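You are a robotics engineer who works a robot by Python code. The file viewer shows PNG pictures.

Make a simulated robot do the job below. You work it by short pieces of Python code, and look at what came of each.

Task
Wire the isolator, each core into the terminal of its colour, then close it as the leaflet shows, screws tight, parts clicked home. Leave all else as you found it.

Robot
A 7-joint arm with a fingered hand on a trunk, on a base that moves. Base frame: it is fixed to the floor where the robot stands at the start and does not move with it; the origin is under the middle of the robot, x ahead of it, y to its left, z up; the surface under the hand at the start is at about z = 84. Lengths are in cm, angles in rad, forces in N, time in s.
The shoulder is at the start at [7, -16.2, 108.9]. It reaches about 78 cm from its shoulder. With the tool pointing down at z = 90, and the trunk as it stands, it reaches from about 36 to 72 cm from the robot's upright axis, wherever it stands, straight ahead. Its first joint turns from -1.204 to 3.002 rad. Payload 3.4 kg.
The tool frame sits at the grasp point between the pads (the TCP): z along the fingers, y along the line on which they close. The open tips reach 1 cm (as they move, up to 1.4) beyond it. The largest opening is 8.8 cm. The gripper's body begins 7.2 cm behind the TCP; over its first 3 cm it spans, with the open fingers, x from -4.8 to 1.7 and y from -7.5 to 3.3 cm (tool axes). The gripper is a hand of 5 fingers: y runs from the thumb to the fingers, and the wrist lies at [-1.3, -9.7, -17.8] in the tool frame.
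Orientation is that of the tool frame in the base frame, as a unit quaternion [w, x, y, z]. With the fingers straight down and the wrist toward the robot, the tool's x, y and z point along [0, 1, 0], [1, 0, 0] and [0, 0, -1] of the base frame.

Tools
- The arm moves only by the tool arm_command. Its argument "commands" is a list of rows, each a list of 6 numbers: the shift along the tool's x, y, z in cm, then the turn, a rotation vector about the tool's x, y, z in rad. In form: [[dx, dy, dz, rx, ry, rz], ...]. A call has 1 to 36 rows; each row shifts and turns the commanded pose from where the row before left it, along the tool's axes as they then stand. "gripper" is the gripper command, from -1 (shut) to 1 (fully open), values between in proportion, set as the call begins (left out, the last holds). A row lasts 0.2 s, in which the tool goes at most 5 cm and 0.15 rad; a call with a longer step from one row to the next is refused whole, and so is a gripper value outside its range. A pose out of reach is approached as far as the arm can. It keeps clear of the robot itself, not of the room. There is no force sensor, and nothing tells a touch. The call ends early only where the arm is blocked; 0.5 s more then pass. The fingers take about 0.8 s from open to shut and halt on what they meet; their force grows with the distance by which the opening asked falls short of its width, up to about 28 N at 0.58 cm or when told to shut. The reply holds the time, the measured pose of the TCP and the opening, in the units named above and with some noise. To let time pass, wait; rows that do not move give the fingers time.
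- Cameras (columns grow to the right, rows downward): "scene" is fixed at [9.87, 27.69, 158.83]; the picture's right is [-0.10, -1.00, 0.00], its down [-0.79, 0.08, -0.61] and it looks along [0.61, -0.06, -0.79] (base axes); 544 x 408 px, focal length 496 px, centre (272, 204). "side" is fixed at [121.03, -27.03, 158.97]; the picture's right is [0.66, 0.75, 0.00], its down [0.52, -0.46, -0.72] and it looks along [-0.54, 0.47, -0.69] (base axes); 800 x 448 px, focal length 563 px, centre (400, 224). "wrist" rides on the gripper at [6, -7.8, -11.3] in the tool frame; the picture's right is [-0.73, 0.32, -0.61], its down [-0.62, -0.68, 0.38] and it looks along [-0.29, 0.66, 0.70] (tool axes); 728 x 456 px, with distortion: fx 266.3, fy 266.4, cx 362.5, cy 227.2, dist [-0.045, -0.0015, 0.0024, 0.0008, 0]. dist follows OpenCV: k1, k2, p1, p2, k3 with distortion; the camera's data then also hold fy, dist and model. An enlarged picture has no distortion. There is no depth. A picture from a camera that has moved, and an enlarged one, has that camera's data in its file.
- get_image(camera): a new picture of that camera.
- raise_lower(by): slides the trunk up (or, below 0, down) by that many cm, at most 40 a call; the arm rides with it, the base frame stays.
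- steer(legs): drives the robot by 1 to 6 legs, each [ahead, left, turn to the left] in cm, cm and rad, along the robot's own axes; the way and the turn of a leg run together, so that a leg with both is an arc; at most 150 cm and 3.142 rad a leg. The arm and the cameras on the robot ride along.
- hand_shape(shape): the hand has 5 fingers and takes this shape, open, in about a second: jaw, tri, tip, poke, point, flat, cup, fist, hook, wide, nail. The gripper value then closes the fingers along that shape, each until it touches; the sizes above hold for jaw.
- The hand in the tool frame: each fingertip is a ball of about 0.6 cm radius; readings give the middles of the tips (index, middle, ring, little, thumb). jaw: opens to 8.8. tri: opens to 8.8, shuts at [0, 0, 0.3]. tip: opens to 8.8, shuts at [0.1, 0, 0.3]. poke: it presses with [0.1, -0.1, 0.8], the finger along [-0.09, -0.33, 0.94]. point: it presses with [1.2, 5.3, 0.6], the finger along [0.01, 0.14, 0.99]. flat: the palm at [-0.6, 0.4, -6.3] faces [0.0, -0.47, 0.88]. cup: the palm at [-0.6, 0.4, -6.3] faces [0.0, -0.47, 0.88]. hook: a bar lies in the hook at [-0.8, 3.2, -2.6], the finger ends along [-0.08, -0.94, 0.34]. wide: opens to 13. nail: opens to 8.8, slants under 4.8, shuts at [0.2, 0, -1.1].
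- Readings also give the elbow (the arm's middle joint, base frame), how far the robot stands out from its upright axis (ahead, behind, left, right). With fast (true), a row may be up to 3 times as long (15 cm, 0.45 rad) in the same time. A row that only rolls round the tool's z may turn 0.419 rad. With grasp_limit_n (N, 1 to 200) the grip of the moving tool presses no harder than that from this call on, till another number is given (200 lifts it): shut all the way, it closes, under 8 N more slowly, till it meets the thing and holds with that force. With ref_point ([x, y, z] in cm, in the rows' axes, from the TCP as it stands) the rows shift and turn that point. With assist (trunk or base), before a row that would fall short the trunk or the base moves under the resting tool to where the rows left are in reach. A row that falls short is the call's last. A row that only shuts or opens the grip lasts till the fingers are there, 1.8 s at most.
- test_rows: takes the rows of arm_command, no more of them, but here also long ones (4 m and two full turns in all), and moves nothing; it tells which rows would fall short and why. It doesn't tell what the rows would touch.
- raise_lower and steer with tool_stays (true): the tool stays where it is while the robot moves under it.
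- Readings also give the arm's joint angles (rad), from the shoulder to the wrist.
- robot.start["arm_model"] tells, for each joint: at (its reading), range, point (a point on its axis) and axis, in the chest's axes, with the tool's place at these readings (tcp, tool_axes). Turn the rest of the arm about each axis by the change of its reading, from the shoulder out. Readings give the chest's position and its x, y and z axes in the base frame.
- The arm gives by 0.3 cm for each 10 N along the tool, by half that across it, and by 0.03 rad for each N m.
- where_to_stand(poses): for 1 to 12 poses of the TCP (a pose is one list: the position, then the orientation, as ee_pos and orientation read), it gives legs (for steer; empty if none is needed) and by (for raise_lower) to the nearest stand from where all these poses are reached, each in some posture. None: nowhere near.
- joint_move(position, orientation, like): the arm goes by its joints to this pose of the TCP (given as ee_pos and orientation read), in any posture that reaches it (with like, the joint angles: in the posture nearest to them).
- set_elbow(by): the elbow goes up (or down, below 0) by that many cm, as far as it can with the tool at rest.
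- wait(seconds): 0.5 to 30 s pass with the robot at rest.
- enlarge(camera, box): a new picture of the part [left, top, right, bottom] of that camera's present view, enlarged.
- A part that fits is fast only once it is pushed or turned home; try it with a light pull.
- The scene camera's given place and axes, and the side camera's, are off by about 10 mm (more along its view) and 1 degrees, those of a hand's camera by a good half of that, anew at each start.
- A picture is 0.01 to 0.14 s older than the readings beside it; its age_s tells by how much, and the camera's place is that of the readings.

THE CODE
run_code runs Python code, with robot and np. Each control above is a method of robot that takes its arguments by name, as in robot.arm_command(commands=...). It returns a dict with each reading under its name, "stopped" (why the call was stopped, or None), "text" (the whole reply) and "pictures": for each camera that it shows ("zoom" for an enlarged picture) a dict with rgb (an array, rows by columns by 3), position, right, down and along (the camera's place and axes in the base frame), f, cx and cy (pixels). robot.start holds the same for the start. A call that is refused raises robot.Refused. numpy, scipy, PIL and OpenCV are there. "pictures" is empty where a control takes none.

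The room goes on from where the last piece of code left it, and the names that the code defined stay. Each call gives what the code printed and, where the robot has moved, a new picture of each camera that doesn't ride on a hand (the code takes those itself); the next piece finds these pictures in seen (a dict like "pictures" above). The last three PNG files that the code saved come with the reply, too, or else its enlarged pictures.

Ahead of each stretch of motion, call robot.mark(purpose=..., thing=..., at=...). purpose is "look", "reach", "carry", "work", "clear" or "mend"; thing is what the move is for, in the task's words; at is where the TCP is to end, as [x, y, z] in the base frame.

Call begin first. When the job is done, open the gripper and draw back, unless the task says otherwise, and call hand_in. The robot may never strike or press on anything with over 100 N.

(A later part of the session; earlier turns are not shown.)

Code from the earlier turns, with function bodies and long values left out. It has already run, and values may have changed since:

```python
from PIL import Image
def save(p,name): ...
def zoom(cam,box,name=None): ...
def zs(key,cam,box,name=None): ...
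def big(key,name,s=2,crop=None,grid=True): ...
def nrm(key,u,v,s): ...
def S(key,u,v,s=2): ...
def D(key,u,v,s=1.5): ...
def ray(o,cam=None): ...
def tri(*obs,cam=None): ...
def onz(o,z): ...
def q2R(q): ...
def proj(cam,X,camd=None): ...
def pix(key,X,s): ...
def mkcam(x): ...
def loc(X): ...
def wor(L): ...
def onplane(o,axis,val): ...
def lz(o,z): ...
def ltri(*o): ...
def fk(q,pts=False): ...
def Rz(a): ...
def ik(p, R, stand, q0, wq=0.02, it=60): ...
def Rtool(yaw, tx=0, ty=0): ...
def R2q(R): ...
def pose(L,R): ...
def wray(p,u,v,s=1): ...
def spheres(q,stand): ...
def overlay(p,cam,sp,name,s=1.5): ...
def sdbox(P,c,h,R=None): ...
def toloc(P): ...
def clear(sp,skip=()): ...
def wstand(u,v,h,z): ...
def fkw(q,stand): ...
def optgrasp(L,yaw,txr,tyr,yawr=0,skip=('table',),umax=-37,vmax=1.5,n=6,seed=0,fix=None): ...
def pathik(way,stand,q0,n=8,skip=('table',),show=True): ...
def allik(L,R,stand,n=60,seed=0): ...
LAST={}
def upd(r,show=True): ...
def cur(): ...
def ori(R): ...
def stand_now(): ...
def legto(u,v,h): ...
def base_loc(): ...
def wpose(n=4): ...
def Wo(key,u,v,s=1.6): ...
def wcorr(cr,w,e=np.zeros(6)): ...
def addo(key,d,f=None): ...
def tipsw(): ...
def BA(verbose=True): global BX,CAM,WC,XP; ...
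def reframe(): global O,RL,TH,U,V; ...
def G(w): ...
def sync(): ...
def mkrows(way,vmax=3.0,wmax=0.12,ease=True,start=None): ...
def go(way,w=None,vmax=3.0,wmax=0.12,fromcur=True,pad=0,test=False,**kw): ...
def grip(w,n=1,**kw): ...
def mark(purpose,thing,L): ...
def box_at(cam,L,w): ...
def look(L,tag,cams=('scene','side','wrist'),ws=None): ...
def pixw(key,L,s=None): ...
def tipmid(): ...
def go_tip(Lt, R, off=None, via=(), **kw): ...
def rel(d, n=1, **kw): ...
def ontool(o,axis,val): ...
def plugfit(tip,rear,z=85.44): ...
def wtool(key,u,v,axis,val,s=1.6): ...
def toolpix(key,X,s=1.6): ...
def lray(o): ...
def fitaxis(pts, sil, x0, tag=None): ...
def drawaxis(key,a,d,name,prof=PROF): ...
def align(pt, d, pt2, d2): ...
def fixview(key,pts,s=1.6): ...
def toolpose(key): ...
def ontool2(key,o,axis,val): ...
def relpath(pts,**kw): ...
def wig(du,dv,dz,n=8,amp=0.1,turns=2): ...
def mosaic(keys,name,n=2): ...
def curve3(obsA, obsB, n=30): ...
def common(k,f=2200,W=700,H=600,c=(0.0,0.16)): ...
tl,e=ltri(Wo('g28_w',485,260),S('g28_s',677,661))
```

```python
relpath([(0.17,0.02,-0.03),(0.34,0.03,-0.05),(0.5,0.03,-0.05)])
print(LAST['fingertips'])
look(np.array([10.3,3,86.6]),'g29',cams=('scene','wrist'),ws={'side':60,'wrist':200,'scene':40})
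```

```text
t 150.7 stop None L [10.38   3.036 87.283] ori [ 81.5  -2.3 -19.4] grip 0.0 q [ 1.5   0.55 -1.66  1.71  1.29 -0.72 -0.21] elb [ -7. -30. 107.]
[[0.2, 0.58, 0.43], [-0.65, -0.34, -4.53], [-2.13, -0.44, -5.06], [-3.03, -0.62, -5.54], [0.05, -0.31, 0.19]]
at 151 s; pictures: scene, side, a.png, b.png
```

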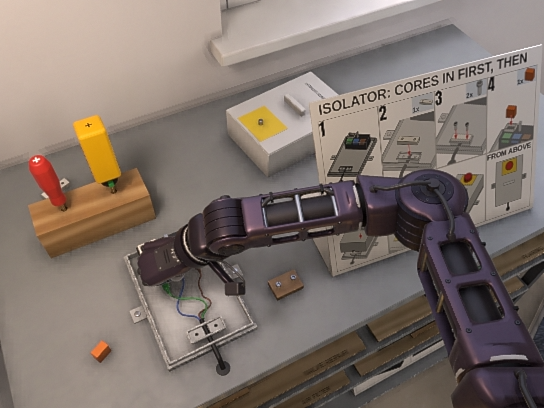

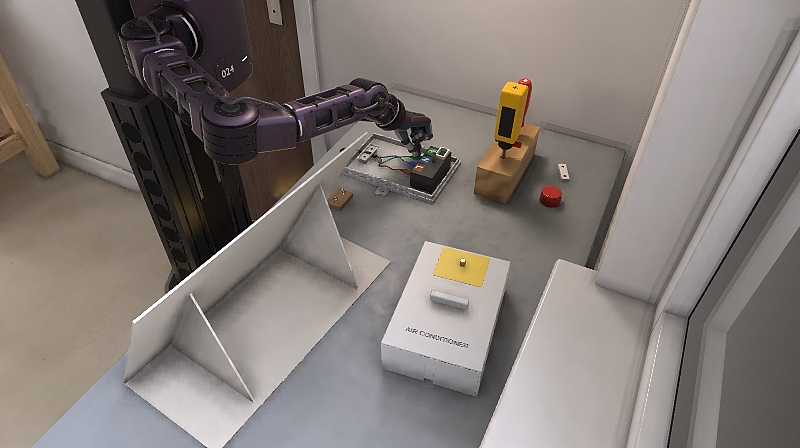

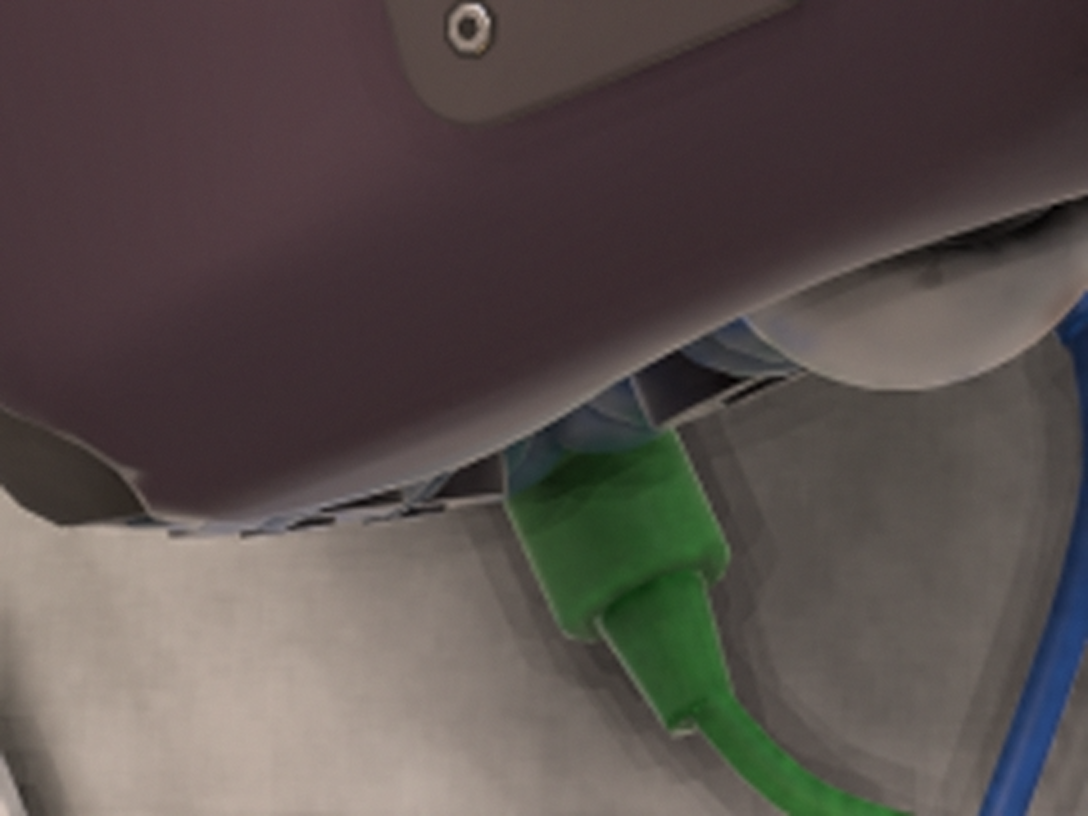

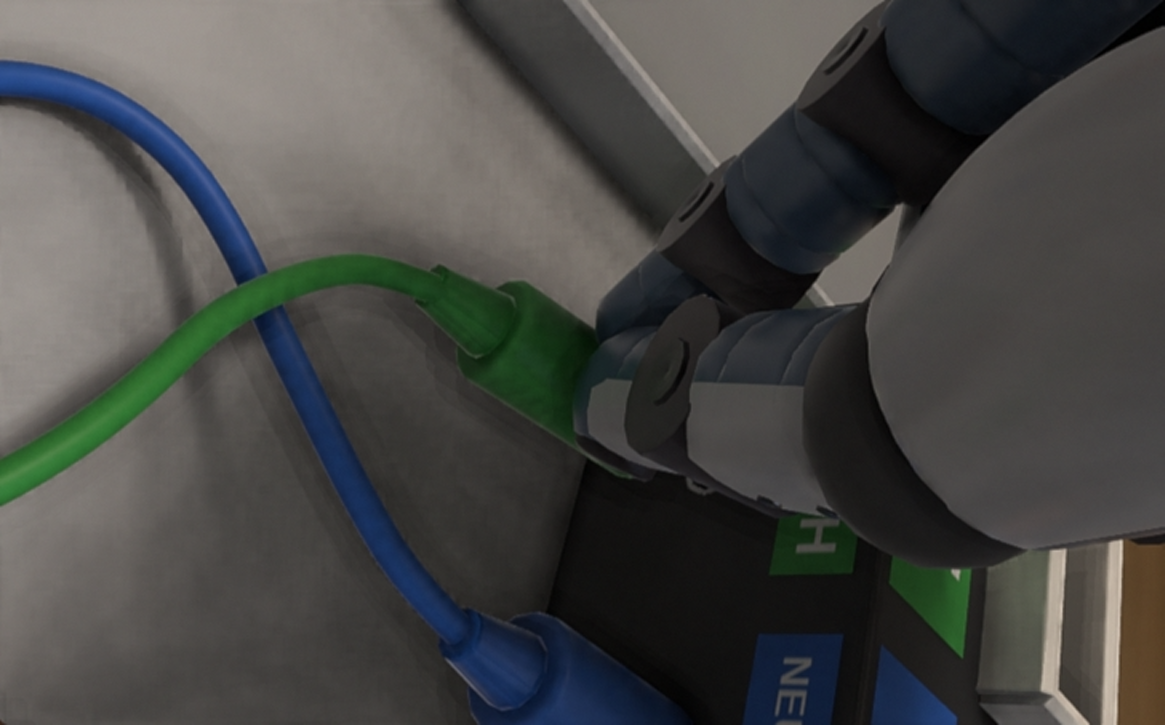

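```python
fixview('g29_w',[(890,580),(881,646),(948,712)])
tl,e=ltri(Wo('g29_w',432,286),S('g29_s',702,718));print('tail',tl,e)
zs('g29_d','side',box_at('side',np.array([10.3,3,86.6]),50));big('g29_d','c.png',s=1.5)
zs('g29b_w','wrist',box_at('wrist',np.array([10.6,3.0,86.3]),110));big('g29b_w','b.png',s=1.6)
```

```text
{'E_BR': (890, 580), 'N_BL': (881, 646), 'N_TL': (948, 712)} view fix [-0.038 -0.015 -0.013] res [-2.2  1.1 -1.6 -2.5  3.8  1.5]
tail [ 8.581  2.904 85.882] 0.045
at 151 s; pictures: c.png, b.png
```

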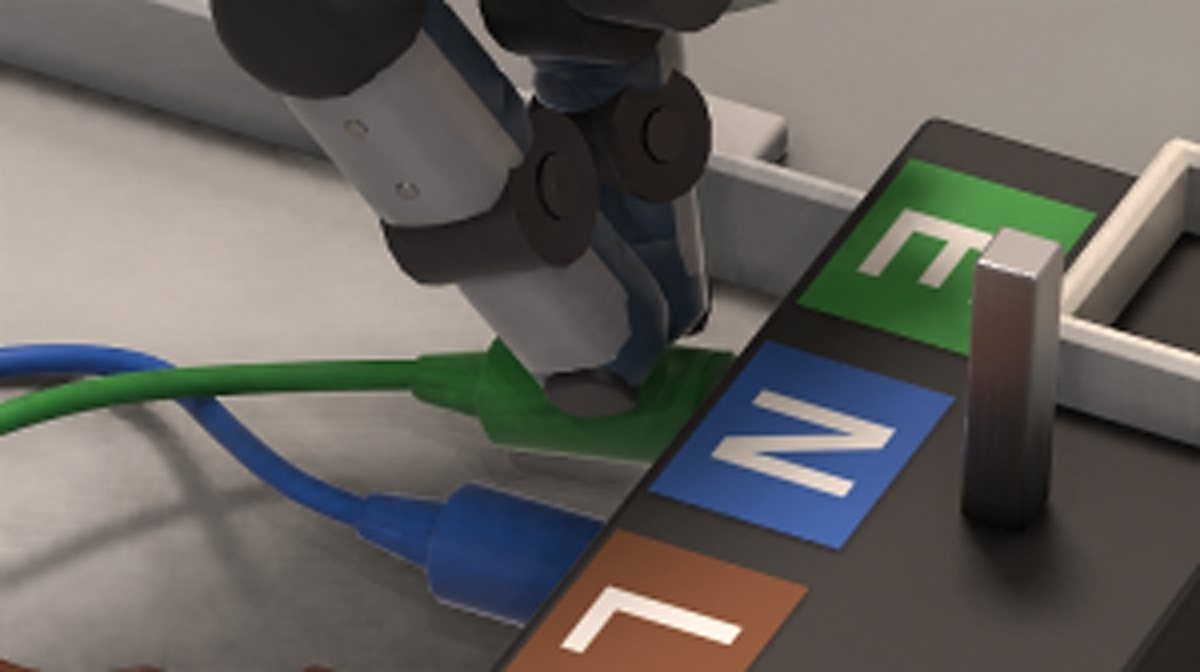

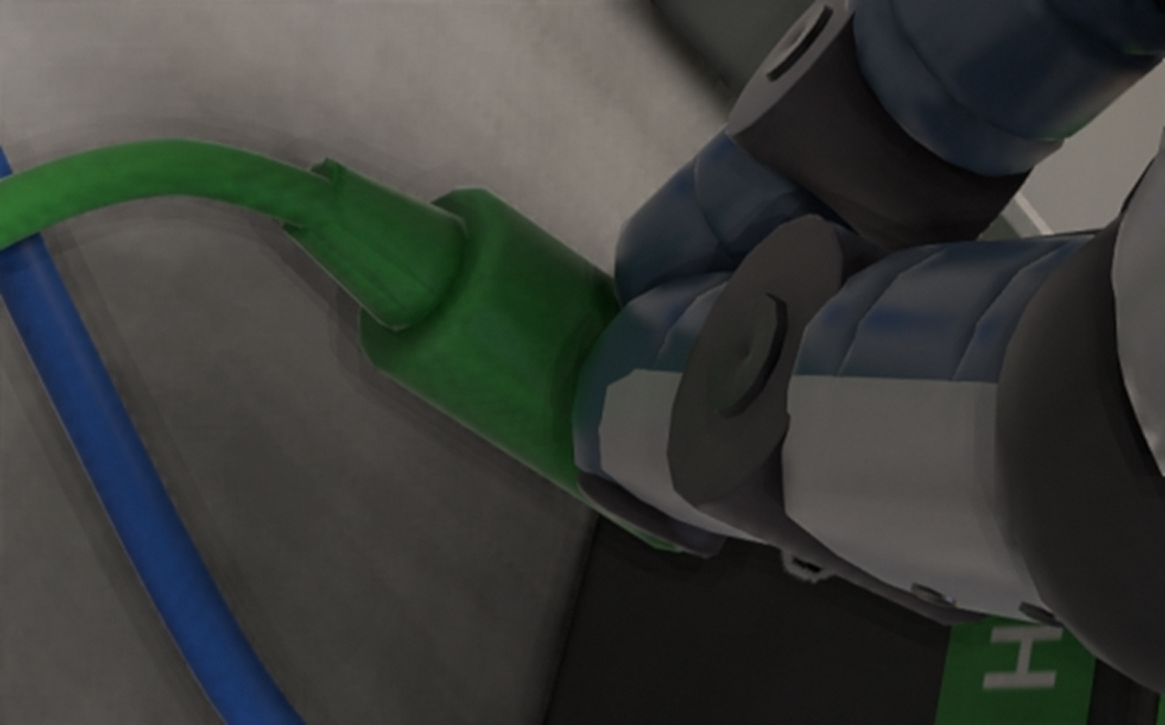

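```python
mark('mend','green core',(10.1,3,86.6))
relpath([(-0.05,0,0.3),(-0.15,0,0.55)])
go([((10.05,2.98,87.8),Rtool(90,-2.0,-17))],w=1.35,wmax=0.05,pad=3)
r=robot.wait(seconds=1.0);upd(r);print(LAST['fingertips'])
look(np.array([10.3,3,86.6]),'g30',ws={'side':60,'wrist':200,'scene':40})
```

```text
t 151.7 stop None L [10.4    3.006 87.703] ori [ 81.4  -2.5 -19.3] grip 0.0 q [ 1.51  0.55 -1.66  1.71  1.29 -0.72 -0.2 ] elb [ -7. -30. 108.]
t 153.6 stop None L [ 9.895  2.986 87.863] ori [ 89.6  -2.  -16.8] grip 1.27 q [ 1.49  0.55 -1.63  1.64  1.56 -0.75 -0.54] elb [ -7. -30. 107.]
t 154.6 stop None L [ 9.895  2.986 87.863] ori [ 89.6  -2.  -16.8] grip 1.27 q [ 1.49  0.55 -1.63  1.64  1.56 -0.75 -0.54] elb [ -7. -30. 107.]
[[0.01, 1.24, 0.37], [-0.83, -0.26, -3.89], [-2.09, -0.53, -4.6], [-3.15, -0.68, -5.22], [-0.05, -1.39, 0.11]]
at 155 s; pictures: scene, side, a.png, b.png, c.png
```

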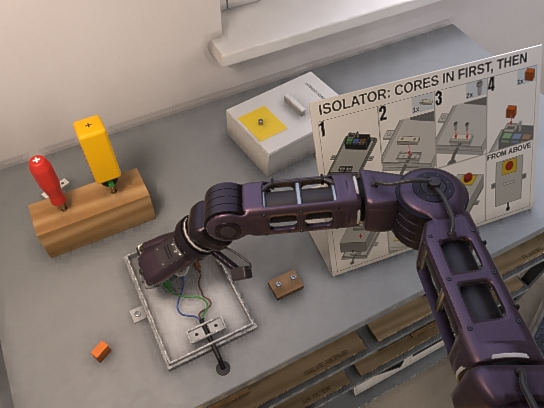

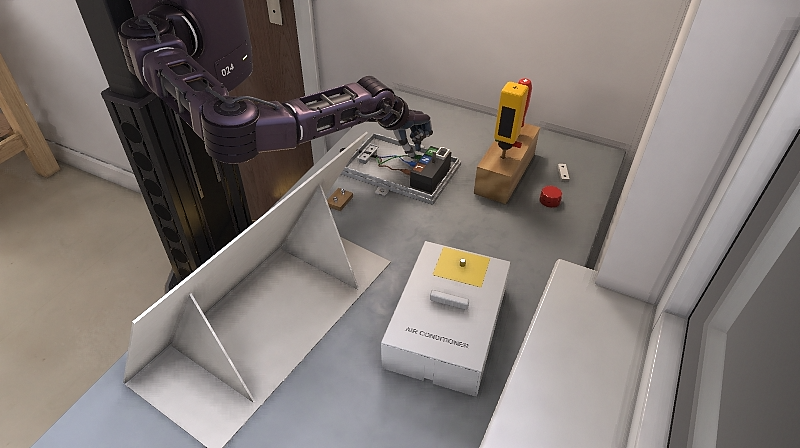

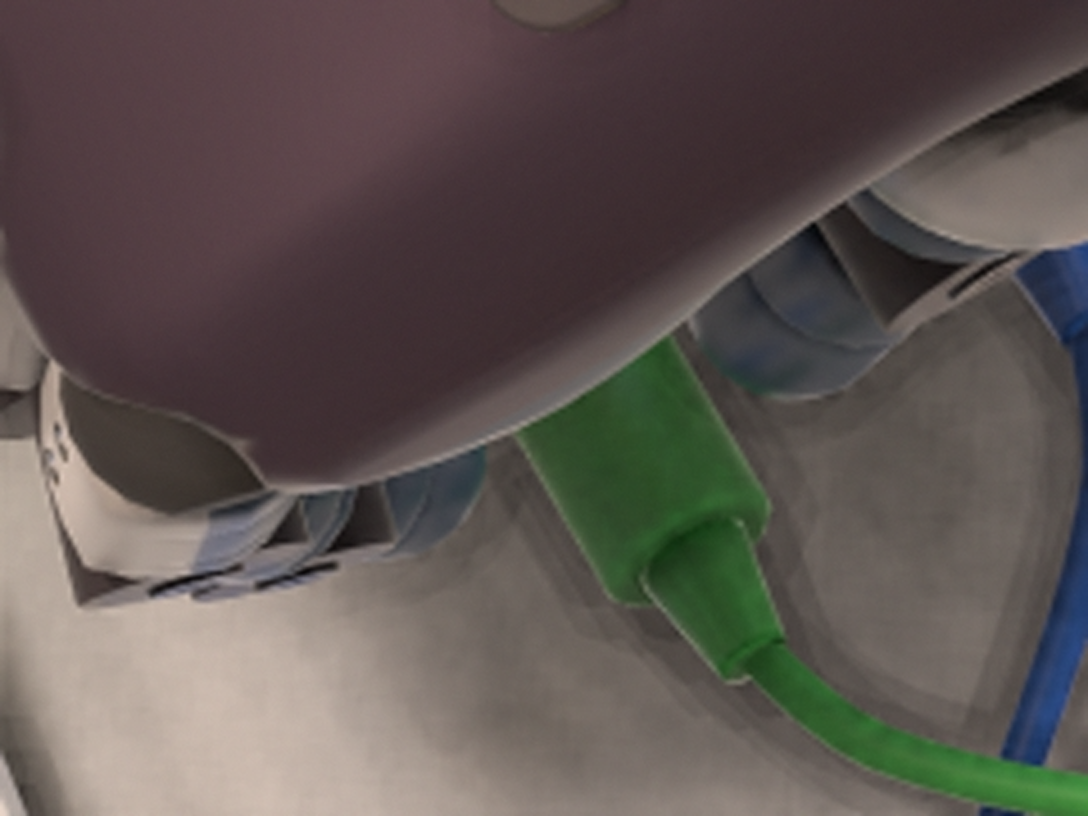

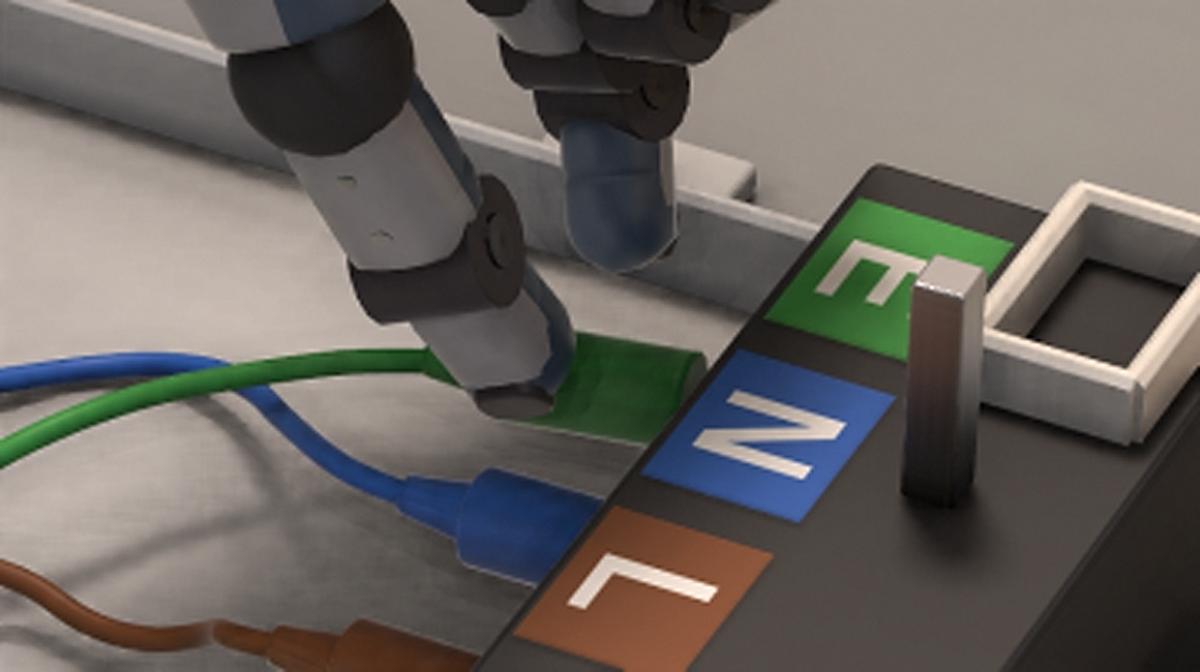

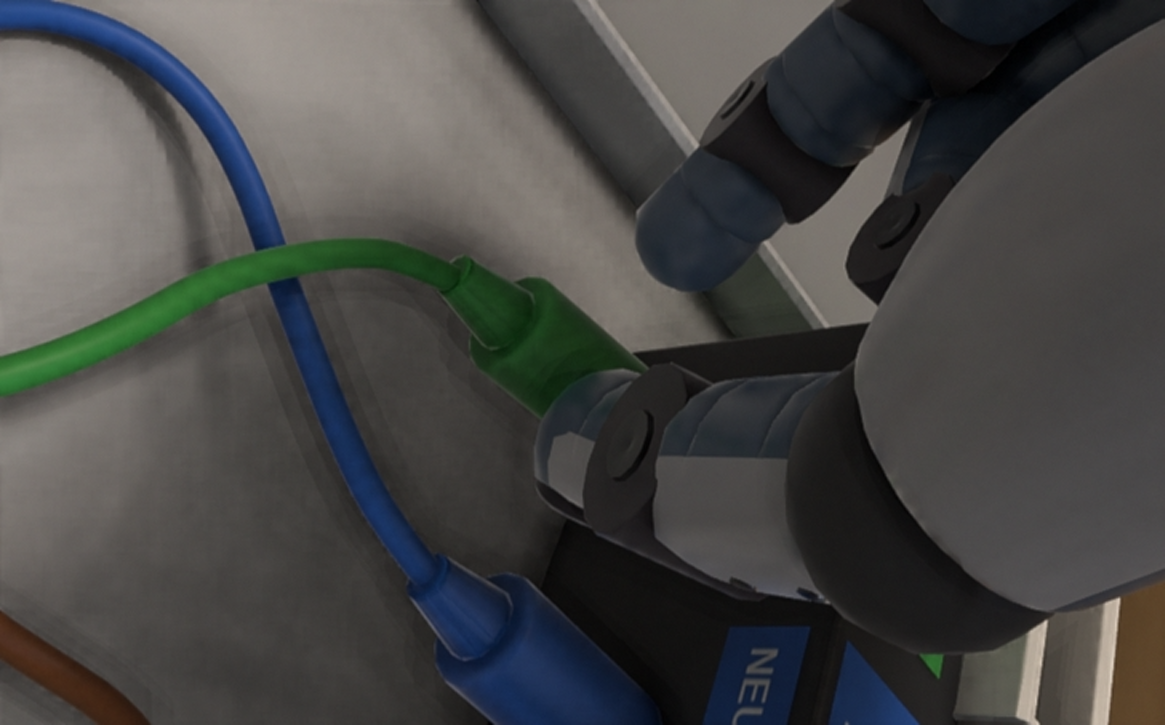

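```python
print(pixw('g30_w',loc(XP['N_BL'])),(846,642))
fixview('g30_w',[(846,642)])
tl,e=ltri(Wo('g30_w',457,276),S('g30_s',754,660));print('tail',tl,e)
hole=np.array([12.5,2.99,86.63]);dG=(hole-tl)/np.linalg.norm(hole-tl);print(dG,tl+4.33*dG,tl+1.5*dG,tipmid())
print('idx',ltri(D('g30_d',620,222),Wo('g30_w',690,240)),loc(tipsw()[0]))
```

```text
[848. 659.] (846, 642)
{'N_BL': (846, 642)} view fix [ 0.062 -0.098  0.011] res [0.1 0.6]
tail [ 8.48   2.536 86.457] 0.039
[0.993 0.112 0.043] [12.778  3.021 86.642] [ 9.969  2.704 86.521] [ 9.983  2.918 87.636]
idx (array([10.009,  4.03 , 87.69 ]), np.float64(0.025)) [10.     4.237 87.55 ]
at 155 s; pictures: none, as the robot has not moved
```

```python
mark('reach','green core',(10.0,2.85,86.55))
go_tip((10.12,2.83,86.25),Rtool(91,-2.0,-17),off=(0,-0.07,0.27),vmax=0.45)
look(np.array([10.3,3,86.6]),'g31',cams=('side','wrist'),ws={'side':60,'wrist':120,'scene':40})
Image.fromarray(np.hstack([common('n6_w'),common('g31_w')])).save('c.png')
p,R=toolpose('n6_w');print(loc(p),ori(R))
for k in ['n7_w','n8_w','n9_w']:
    p,R=toolpose(k);print(k,loc(p),ori(R))
```

```text
t 156.2 stop None L [ 9.965  2.946 86.453] ori [ 91.2  -1.9 -17.1] grip 1.24 q [ 1.46  0.55 -1.63  1.61  1.57 -0.74 -0.6 ] elb [ -8. -30. 106.]
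  tipmid [10.056  2.88  86.227] aim [10.12  2.83 86.25]
[10.062  0.124 86.749] [ 89.6  -2.  -17.1]
n7_w [ 9.961  0.15  86.619] [ 89.5  -2.1 -17.2]
n8_w [10.44   0.132 86.697] [ 91.8  -1.9 -12.7]
n9_w [11.468  0.175 86.9  ] [ 91.9  -2.  -12.6]
at 156 s; pictures: scene, side, a.png, b.png, c.png
```

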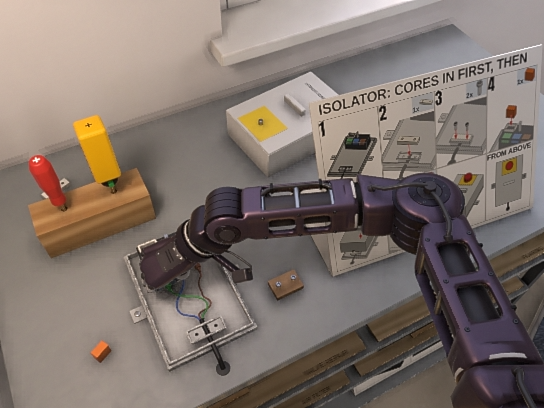

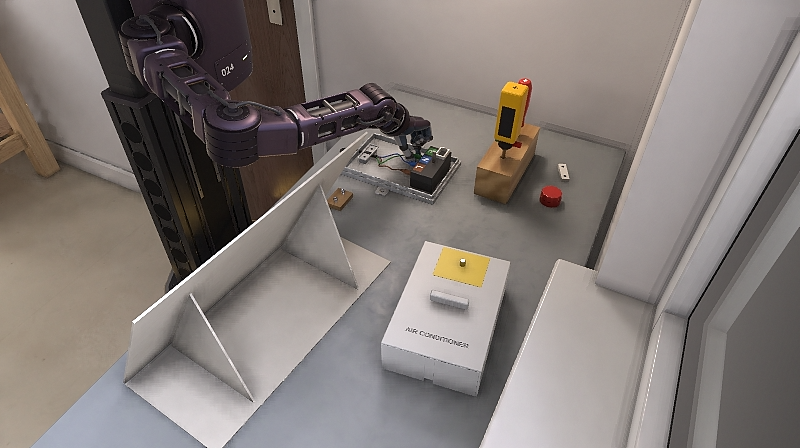

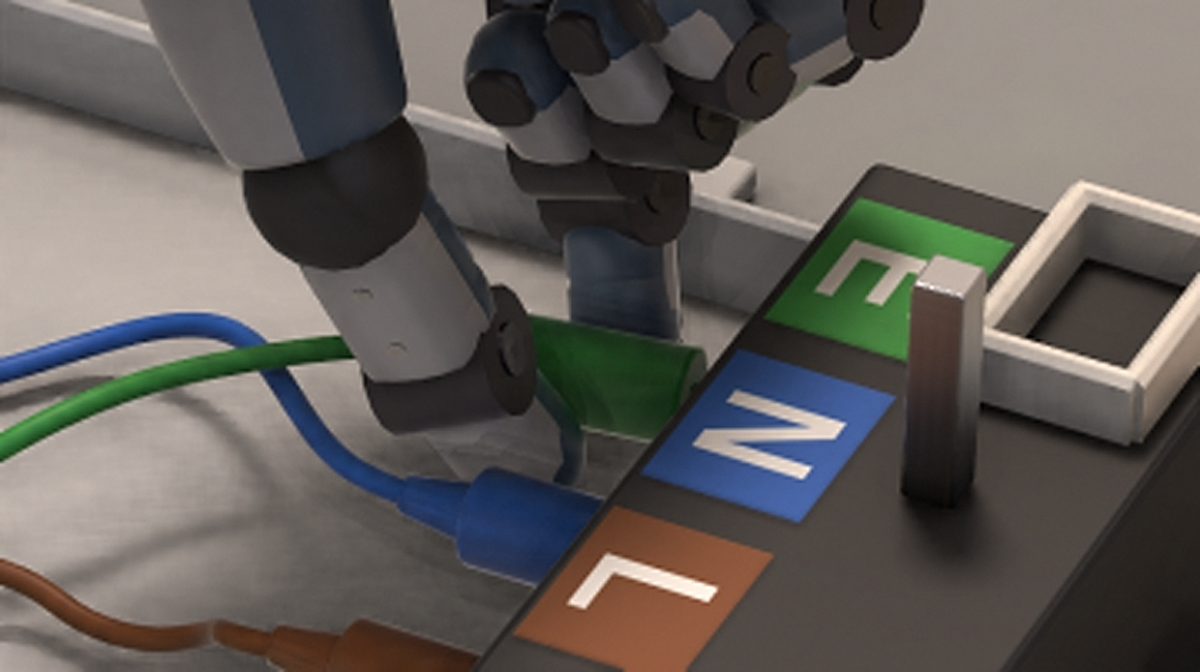

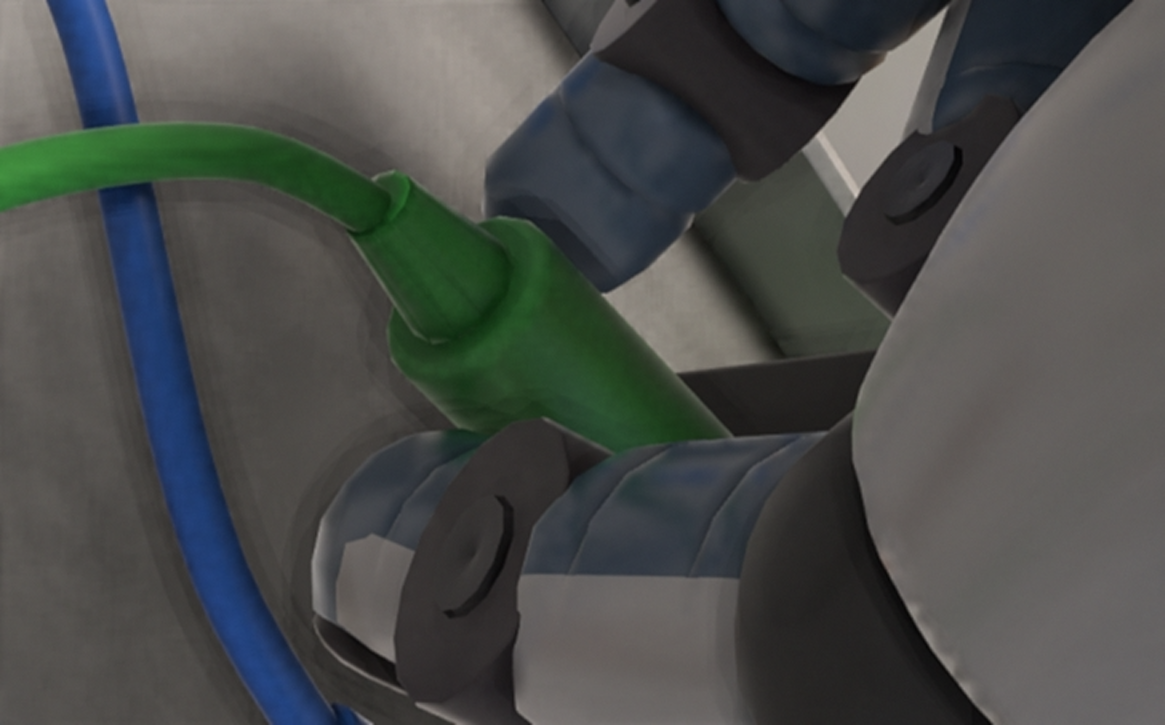

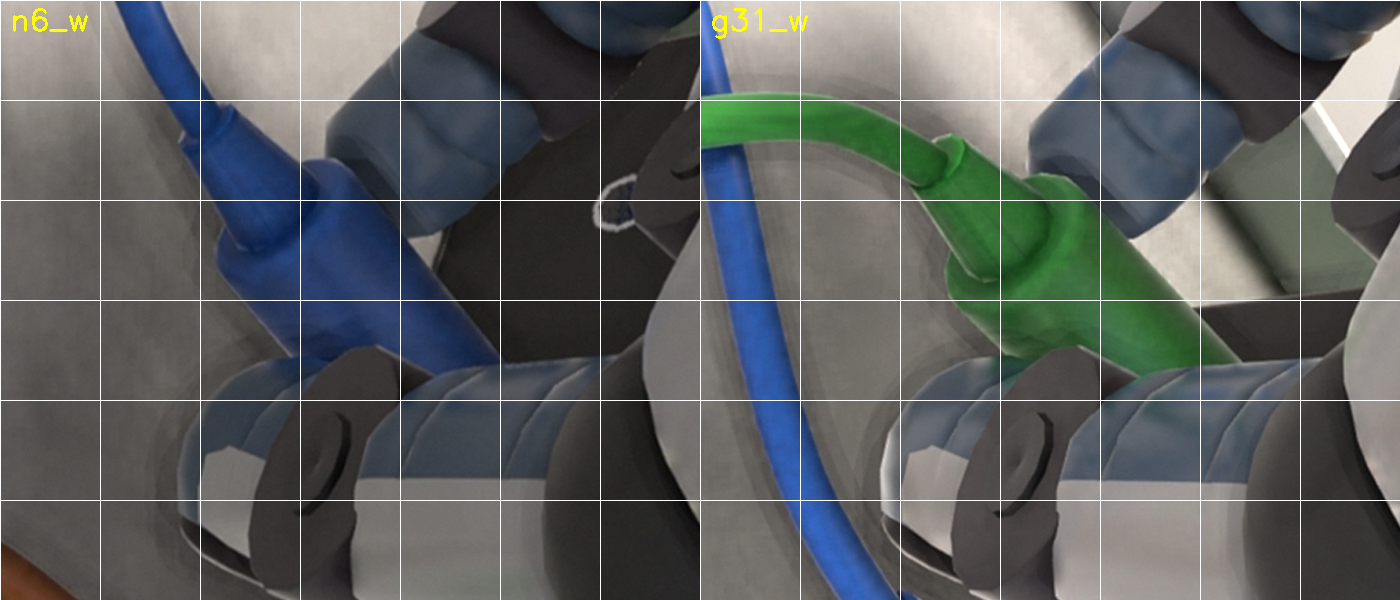

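```python
r=rel([0,0,0.1],n=3,gripper=-1.0,grasp_limit_n=7);print(LAST['fingertips'])
look(np.array([10.3,3,86.6]),'g32',cams=('scene','wrist'),ws={'side':60,'wrist':120,'scene':40})
Image.fromarray(np.hstack([common('n7_w'),common('g32_w')])).save('c.png')
```

```text
t 157.5 stop None L [ 9.945  2.922 86.503] ori [ 91.2  -1.9 -17.1] grip 0.66 q [ 1.46  0.55 -1.62  1.61  1.57 -0.74 -0.6 ] elb [ -7. -30. 107.]
[[0.07, 0.77, 0.28], [-0.73, -0.3, -4.42], [-2.05, -0.63, -5.11], [-2.99, -0.65, -5.64], [0.01, -1.04, 0.19]]
at 158 s; pictures: scene, side, a.png, b.png, c.png
```

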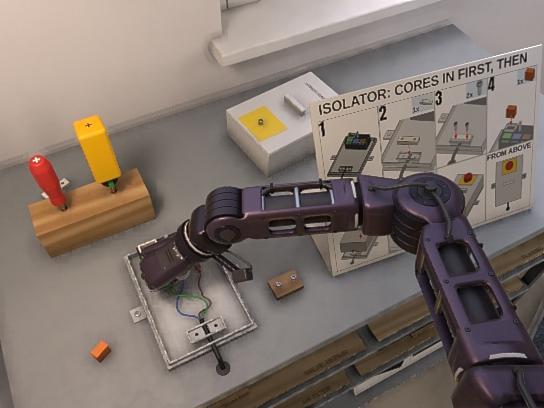

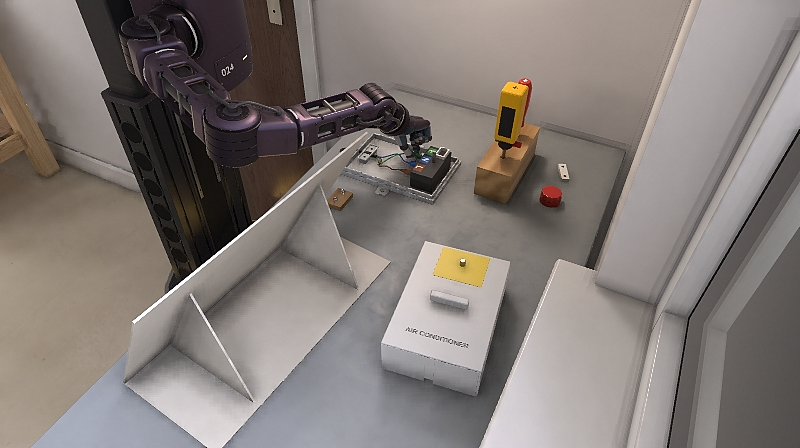

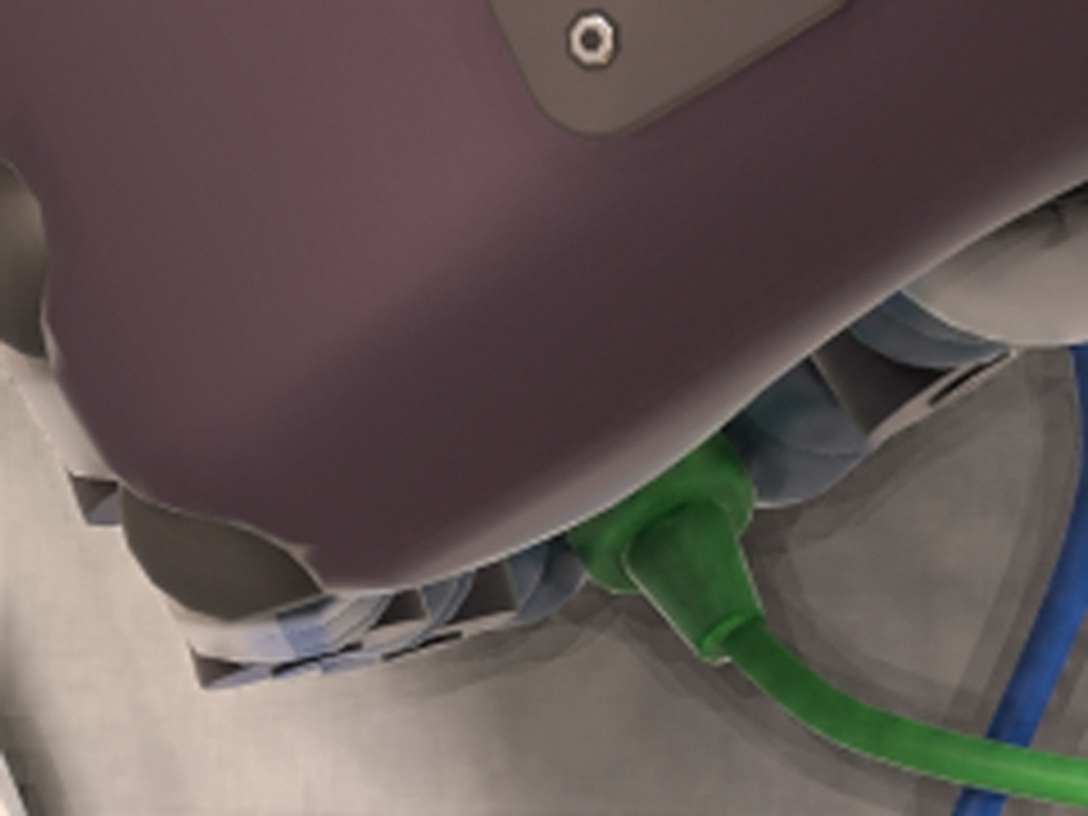

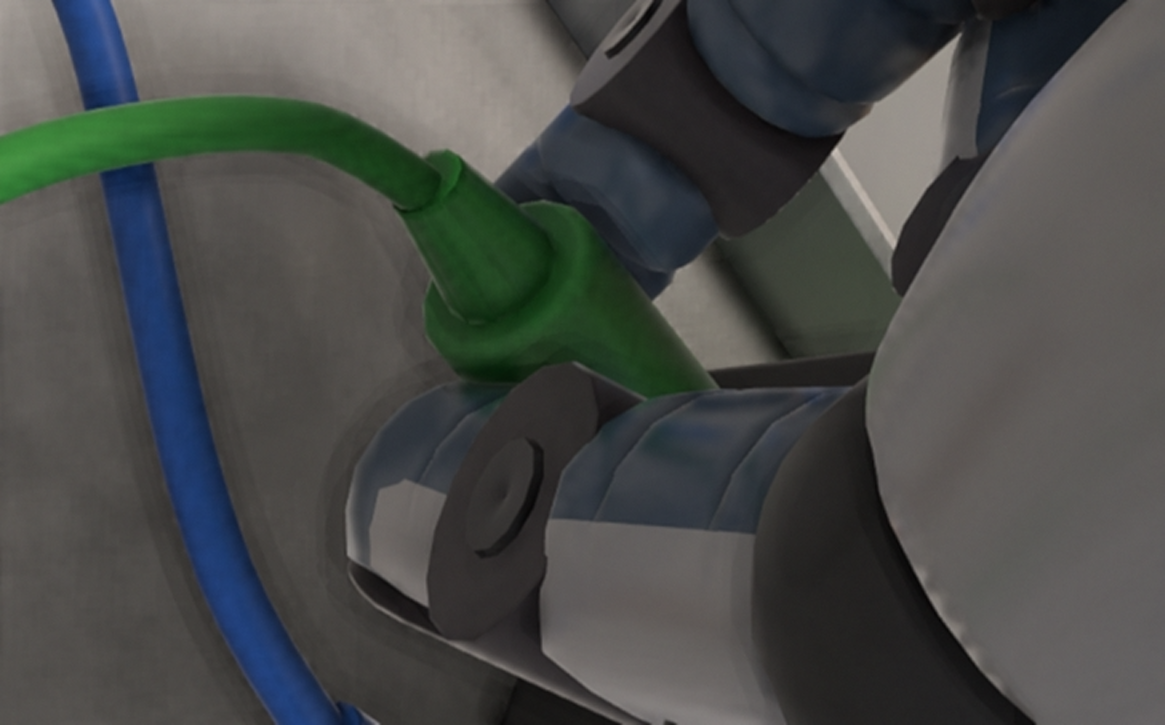

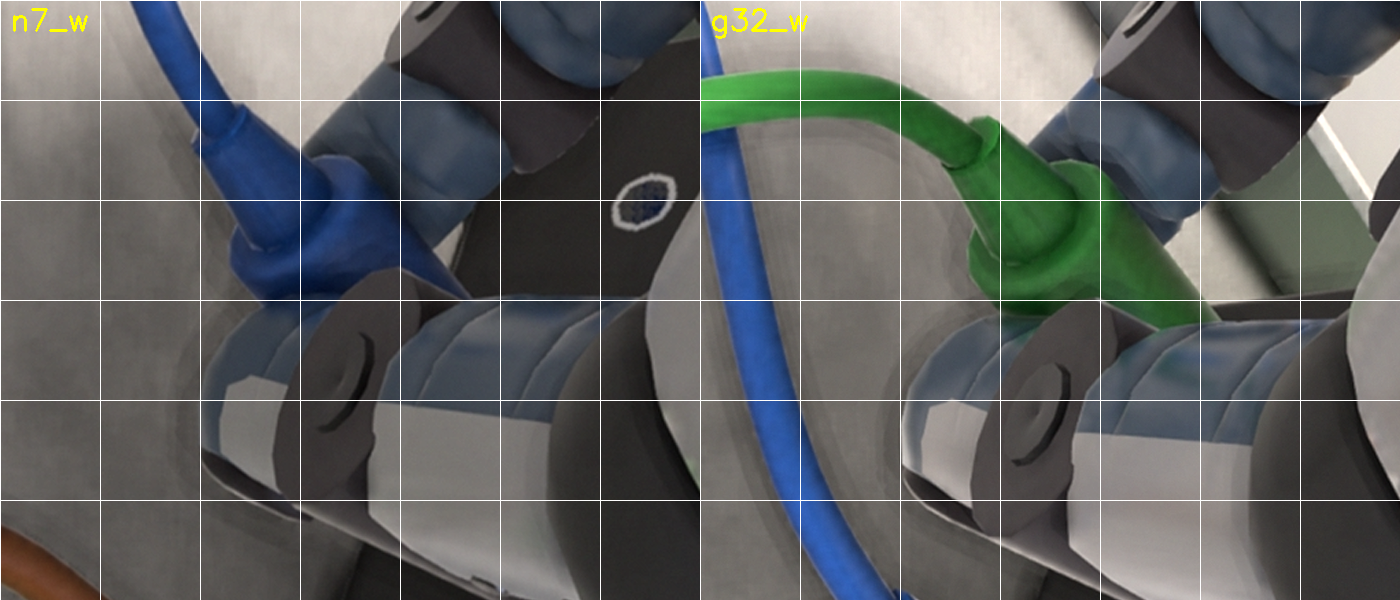

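```python
zs('g32c_w','wrist',box_at('wrist',np.array([11.5,0.5,87.2]),230));big('g32c_w','a.png',s=1.6)
tl,e=ltri(Wo('g32_w',430,181),S('g32_s',732,637));print('tail raw',tl,e)
```

```text
tail raw [ 8.409  2.632 86.849] 0.01
at 158 s; pictures: a.png
```

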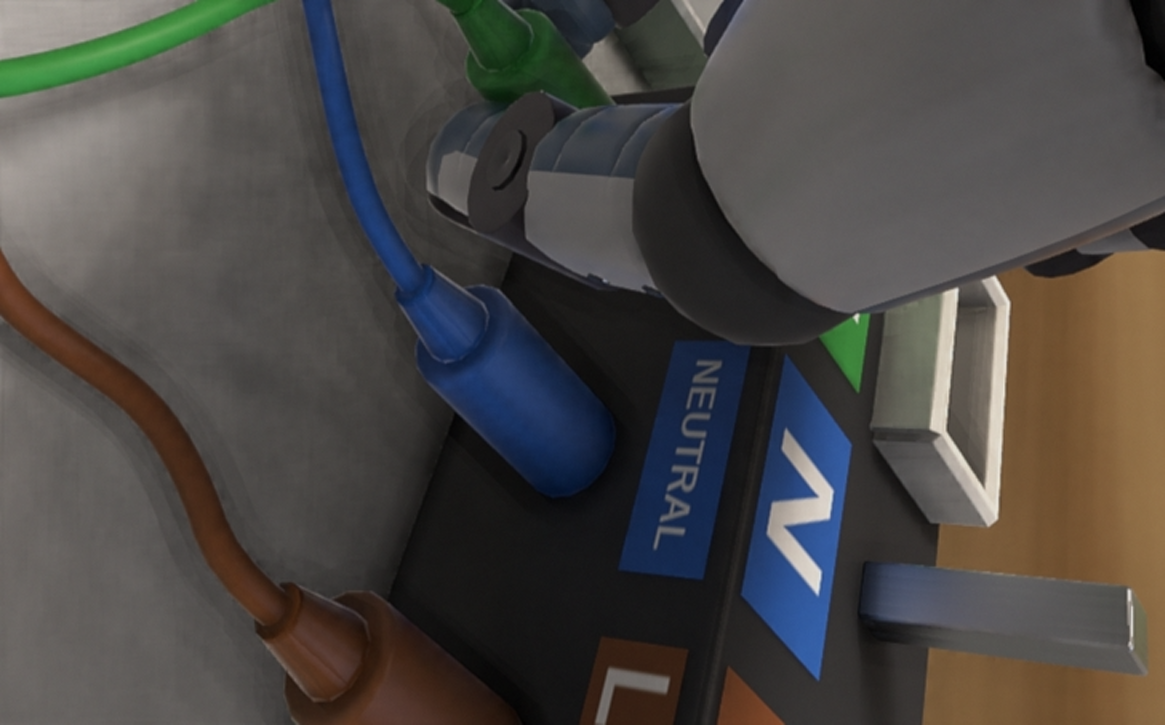

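```python
fixview('g32c_w',[(786,355),(851,442),(741,594),(819,680),(729,668),(1137,632)])
tl,e=ltri(Wo('g32_w',430,181),S('g32_s',732,637));print('tail',tl,e)
dv,dz=0.65*(2.99-tl[1]),0.65*(86.62-tl[2]);print(dv,dz)
mark('work','green core',(11.4,3.1,86.8))
r=relpath([(0.03,dv/2,dz/2),(0.06,dv,dz),(0.06,dv,dz)],grasp_limit_n=16);print(LAST['fingertips'])
r=relpath([(0.0,0,0),(0.0,0,0),(0.2,0,0),(0.4,0,0),(0.6,0,0),(0.8,0,0)],grasp_limit_n=24);print(LAST['fingertips'])
look(np.array([10.3,3,86.6]),'g33',cams=('scene','wrist'),ws={'side':60,'wrist':220,'scene':40})
Image.fromarray(np.hstack([common('n8_w'),common('g33_w')])).save('c.png')
```

```text
{'N_BL': (786, 355), 'N_TL': (851, 442), 'N_BR': (741, 594), 'N_TR': (819, 680), 'L_BL': (729, 668), 'spindle': (1137, 632)} view fix [ 0.049 -0.04   0.021] res [ 0.1 -1.6  0.5  1.1  0.5  1.6 -0.2 -3.  -0.1  1.1 -0.7  0.8]
tail [ 8.451  2.623 86.837] 0.022
0.2387420966653464 -0.14113356918533598
t 158.6 stop None L [10.094  2.969 86.443] ori [ 91.2  -2.  -17. ] grip 0.45 q [ 1.46  0.54 -1.63  1.61  1.57 -0.74 -0.6 ] elb [ -7. -30. 107.]
[[0.18, 0.08, 0.18], [-0.77, -0.21, -4.91], [-2.08, -0.36, -5.53], [-3.1, -0.46, -5.94], [0.07, -0.58, 0.15]]
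t 160.3 stop None L [10.788  3.215 86.443] ori [ 91.2  -2.  -17. ] grip 0.12 q [ 1.45  0.52 -1.61  1.56  1.59 -0.74 -0.64] elb [ -7. -29. 106.]
[[0.33, -0.21, 0.05], [-0.77, -0.21, -4.91], [-2.08, -0.36, -5.53], [-3.1, -0.46, -5.94], [-0.24, -0.44, 0.11]]
at 160 s; pictures: scene, side, a.png, b.png, c.png
```

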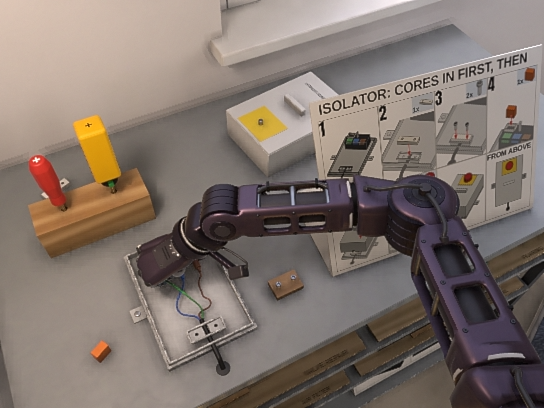

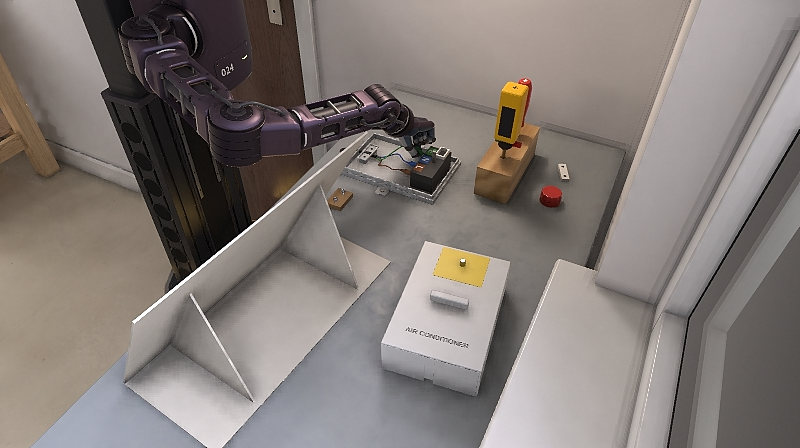

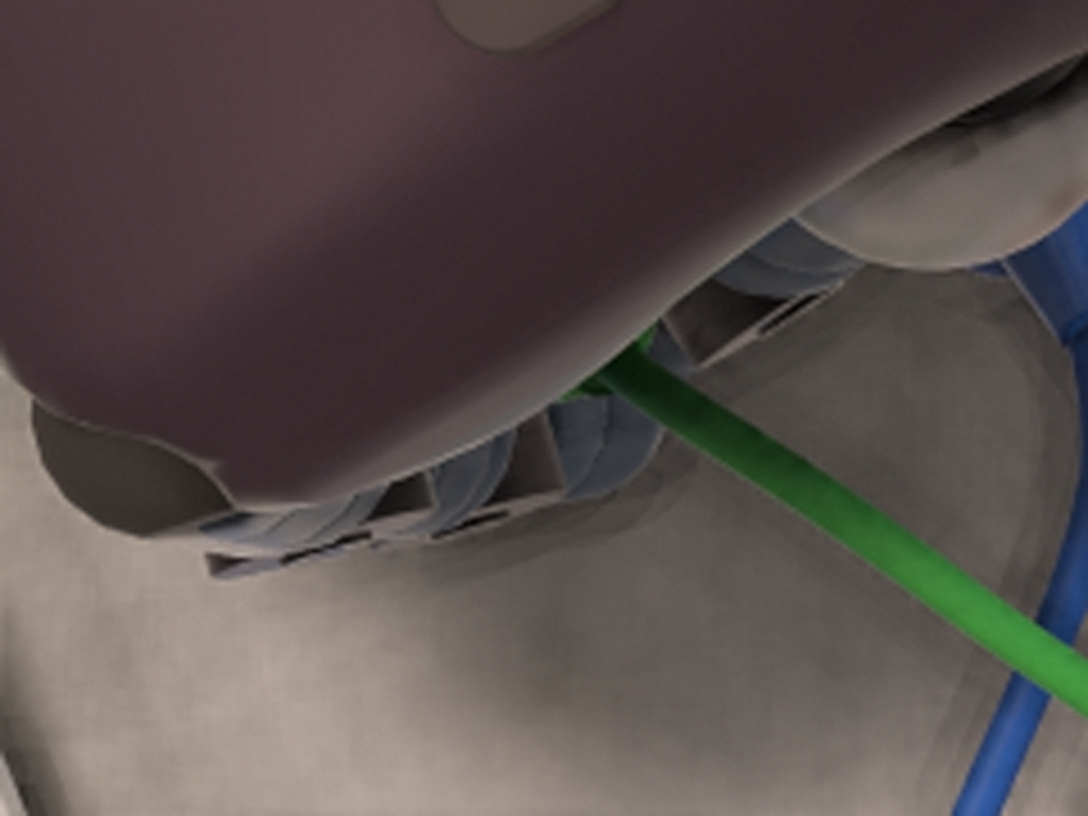

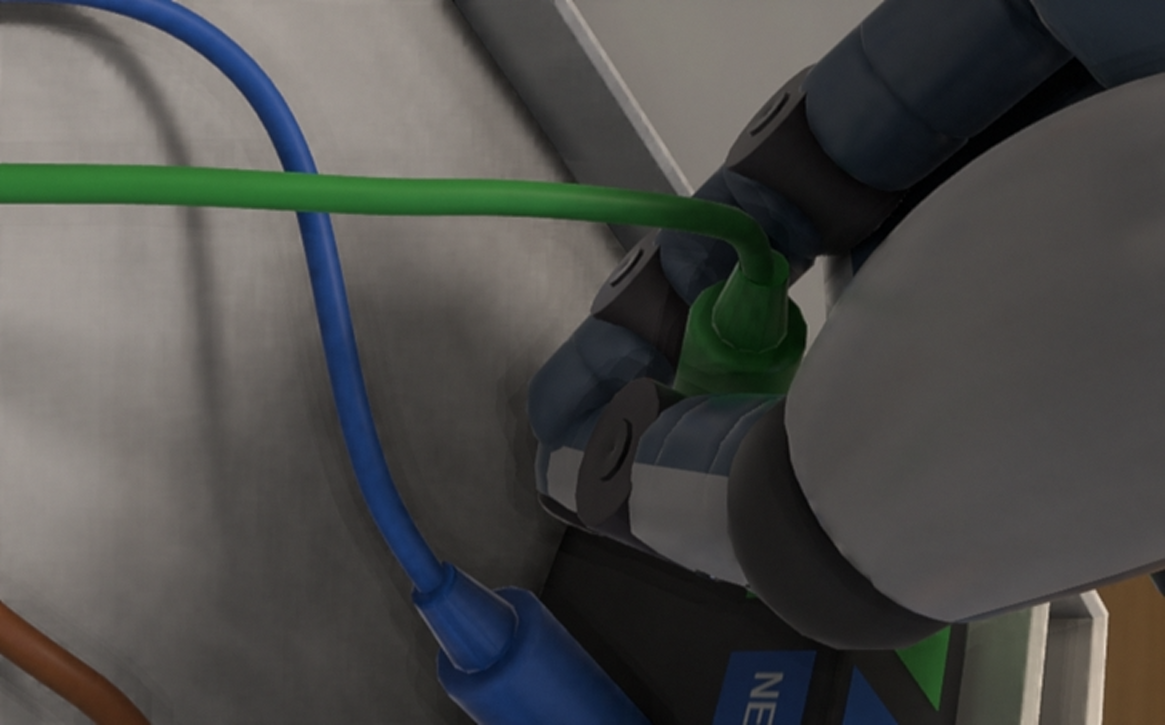

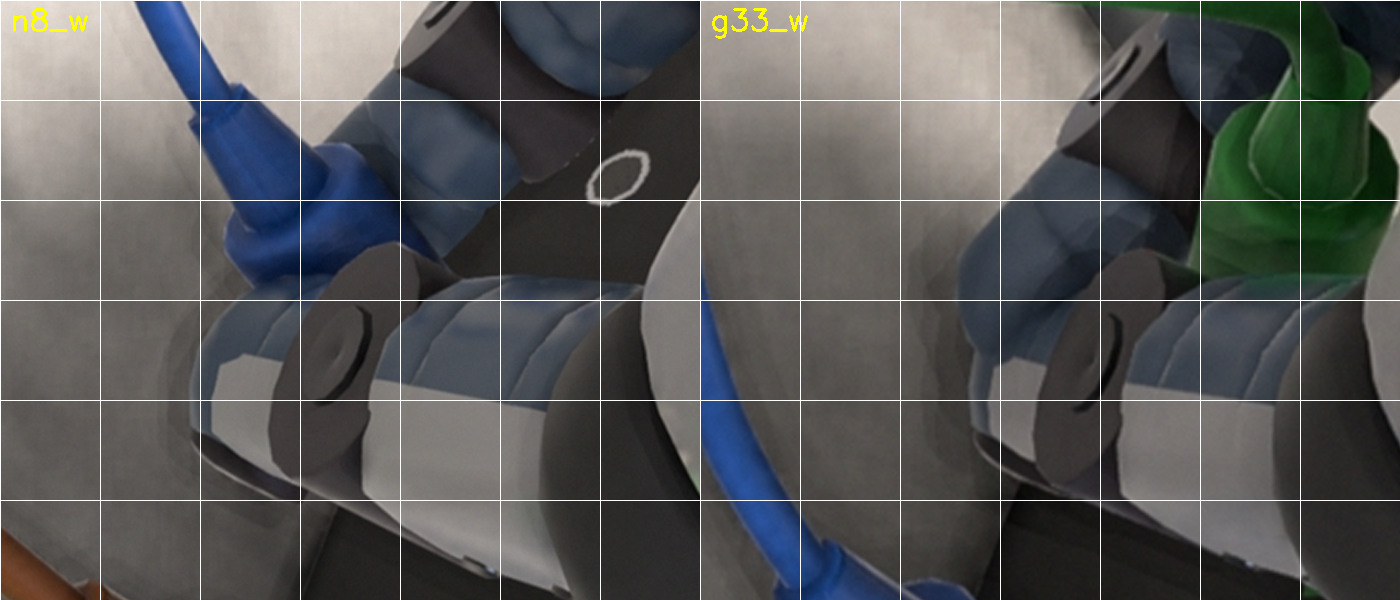

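```python
zs('g33_d','side',box_at('side',np.array([10.8,3,87.8]),60));big('g33_d','a.png',s=1.5)
zs('g33b_w','wrist',box_at('wrist',np.array([10.8,3.0,87.6]),130));big('g33b_w','b.png',s=1.6)
zs('g33b_s','scene',box_at('scene',np.array([6,1.5,87.0]),100));big('g33b_s','c.png',s=2)
tl,e=ltri(Wo('g33_w',765,268),S('g33_s',615,358));print('tail',tl,e)
```

```text
tail [ 9.133  2.711 89.279] 0.064
at 160 s; pictures: a.png, b.png, c.png
```

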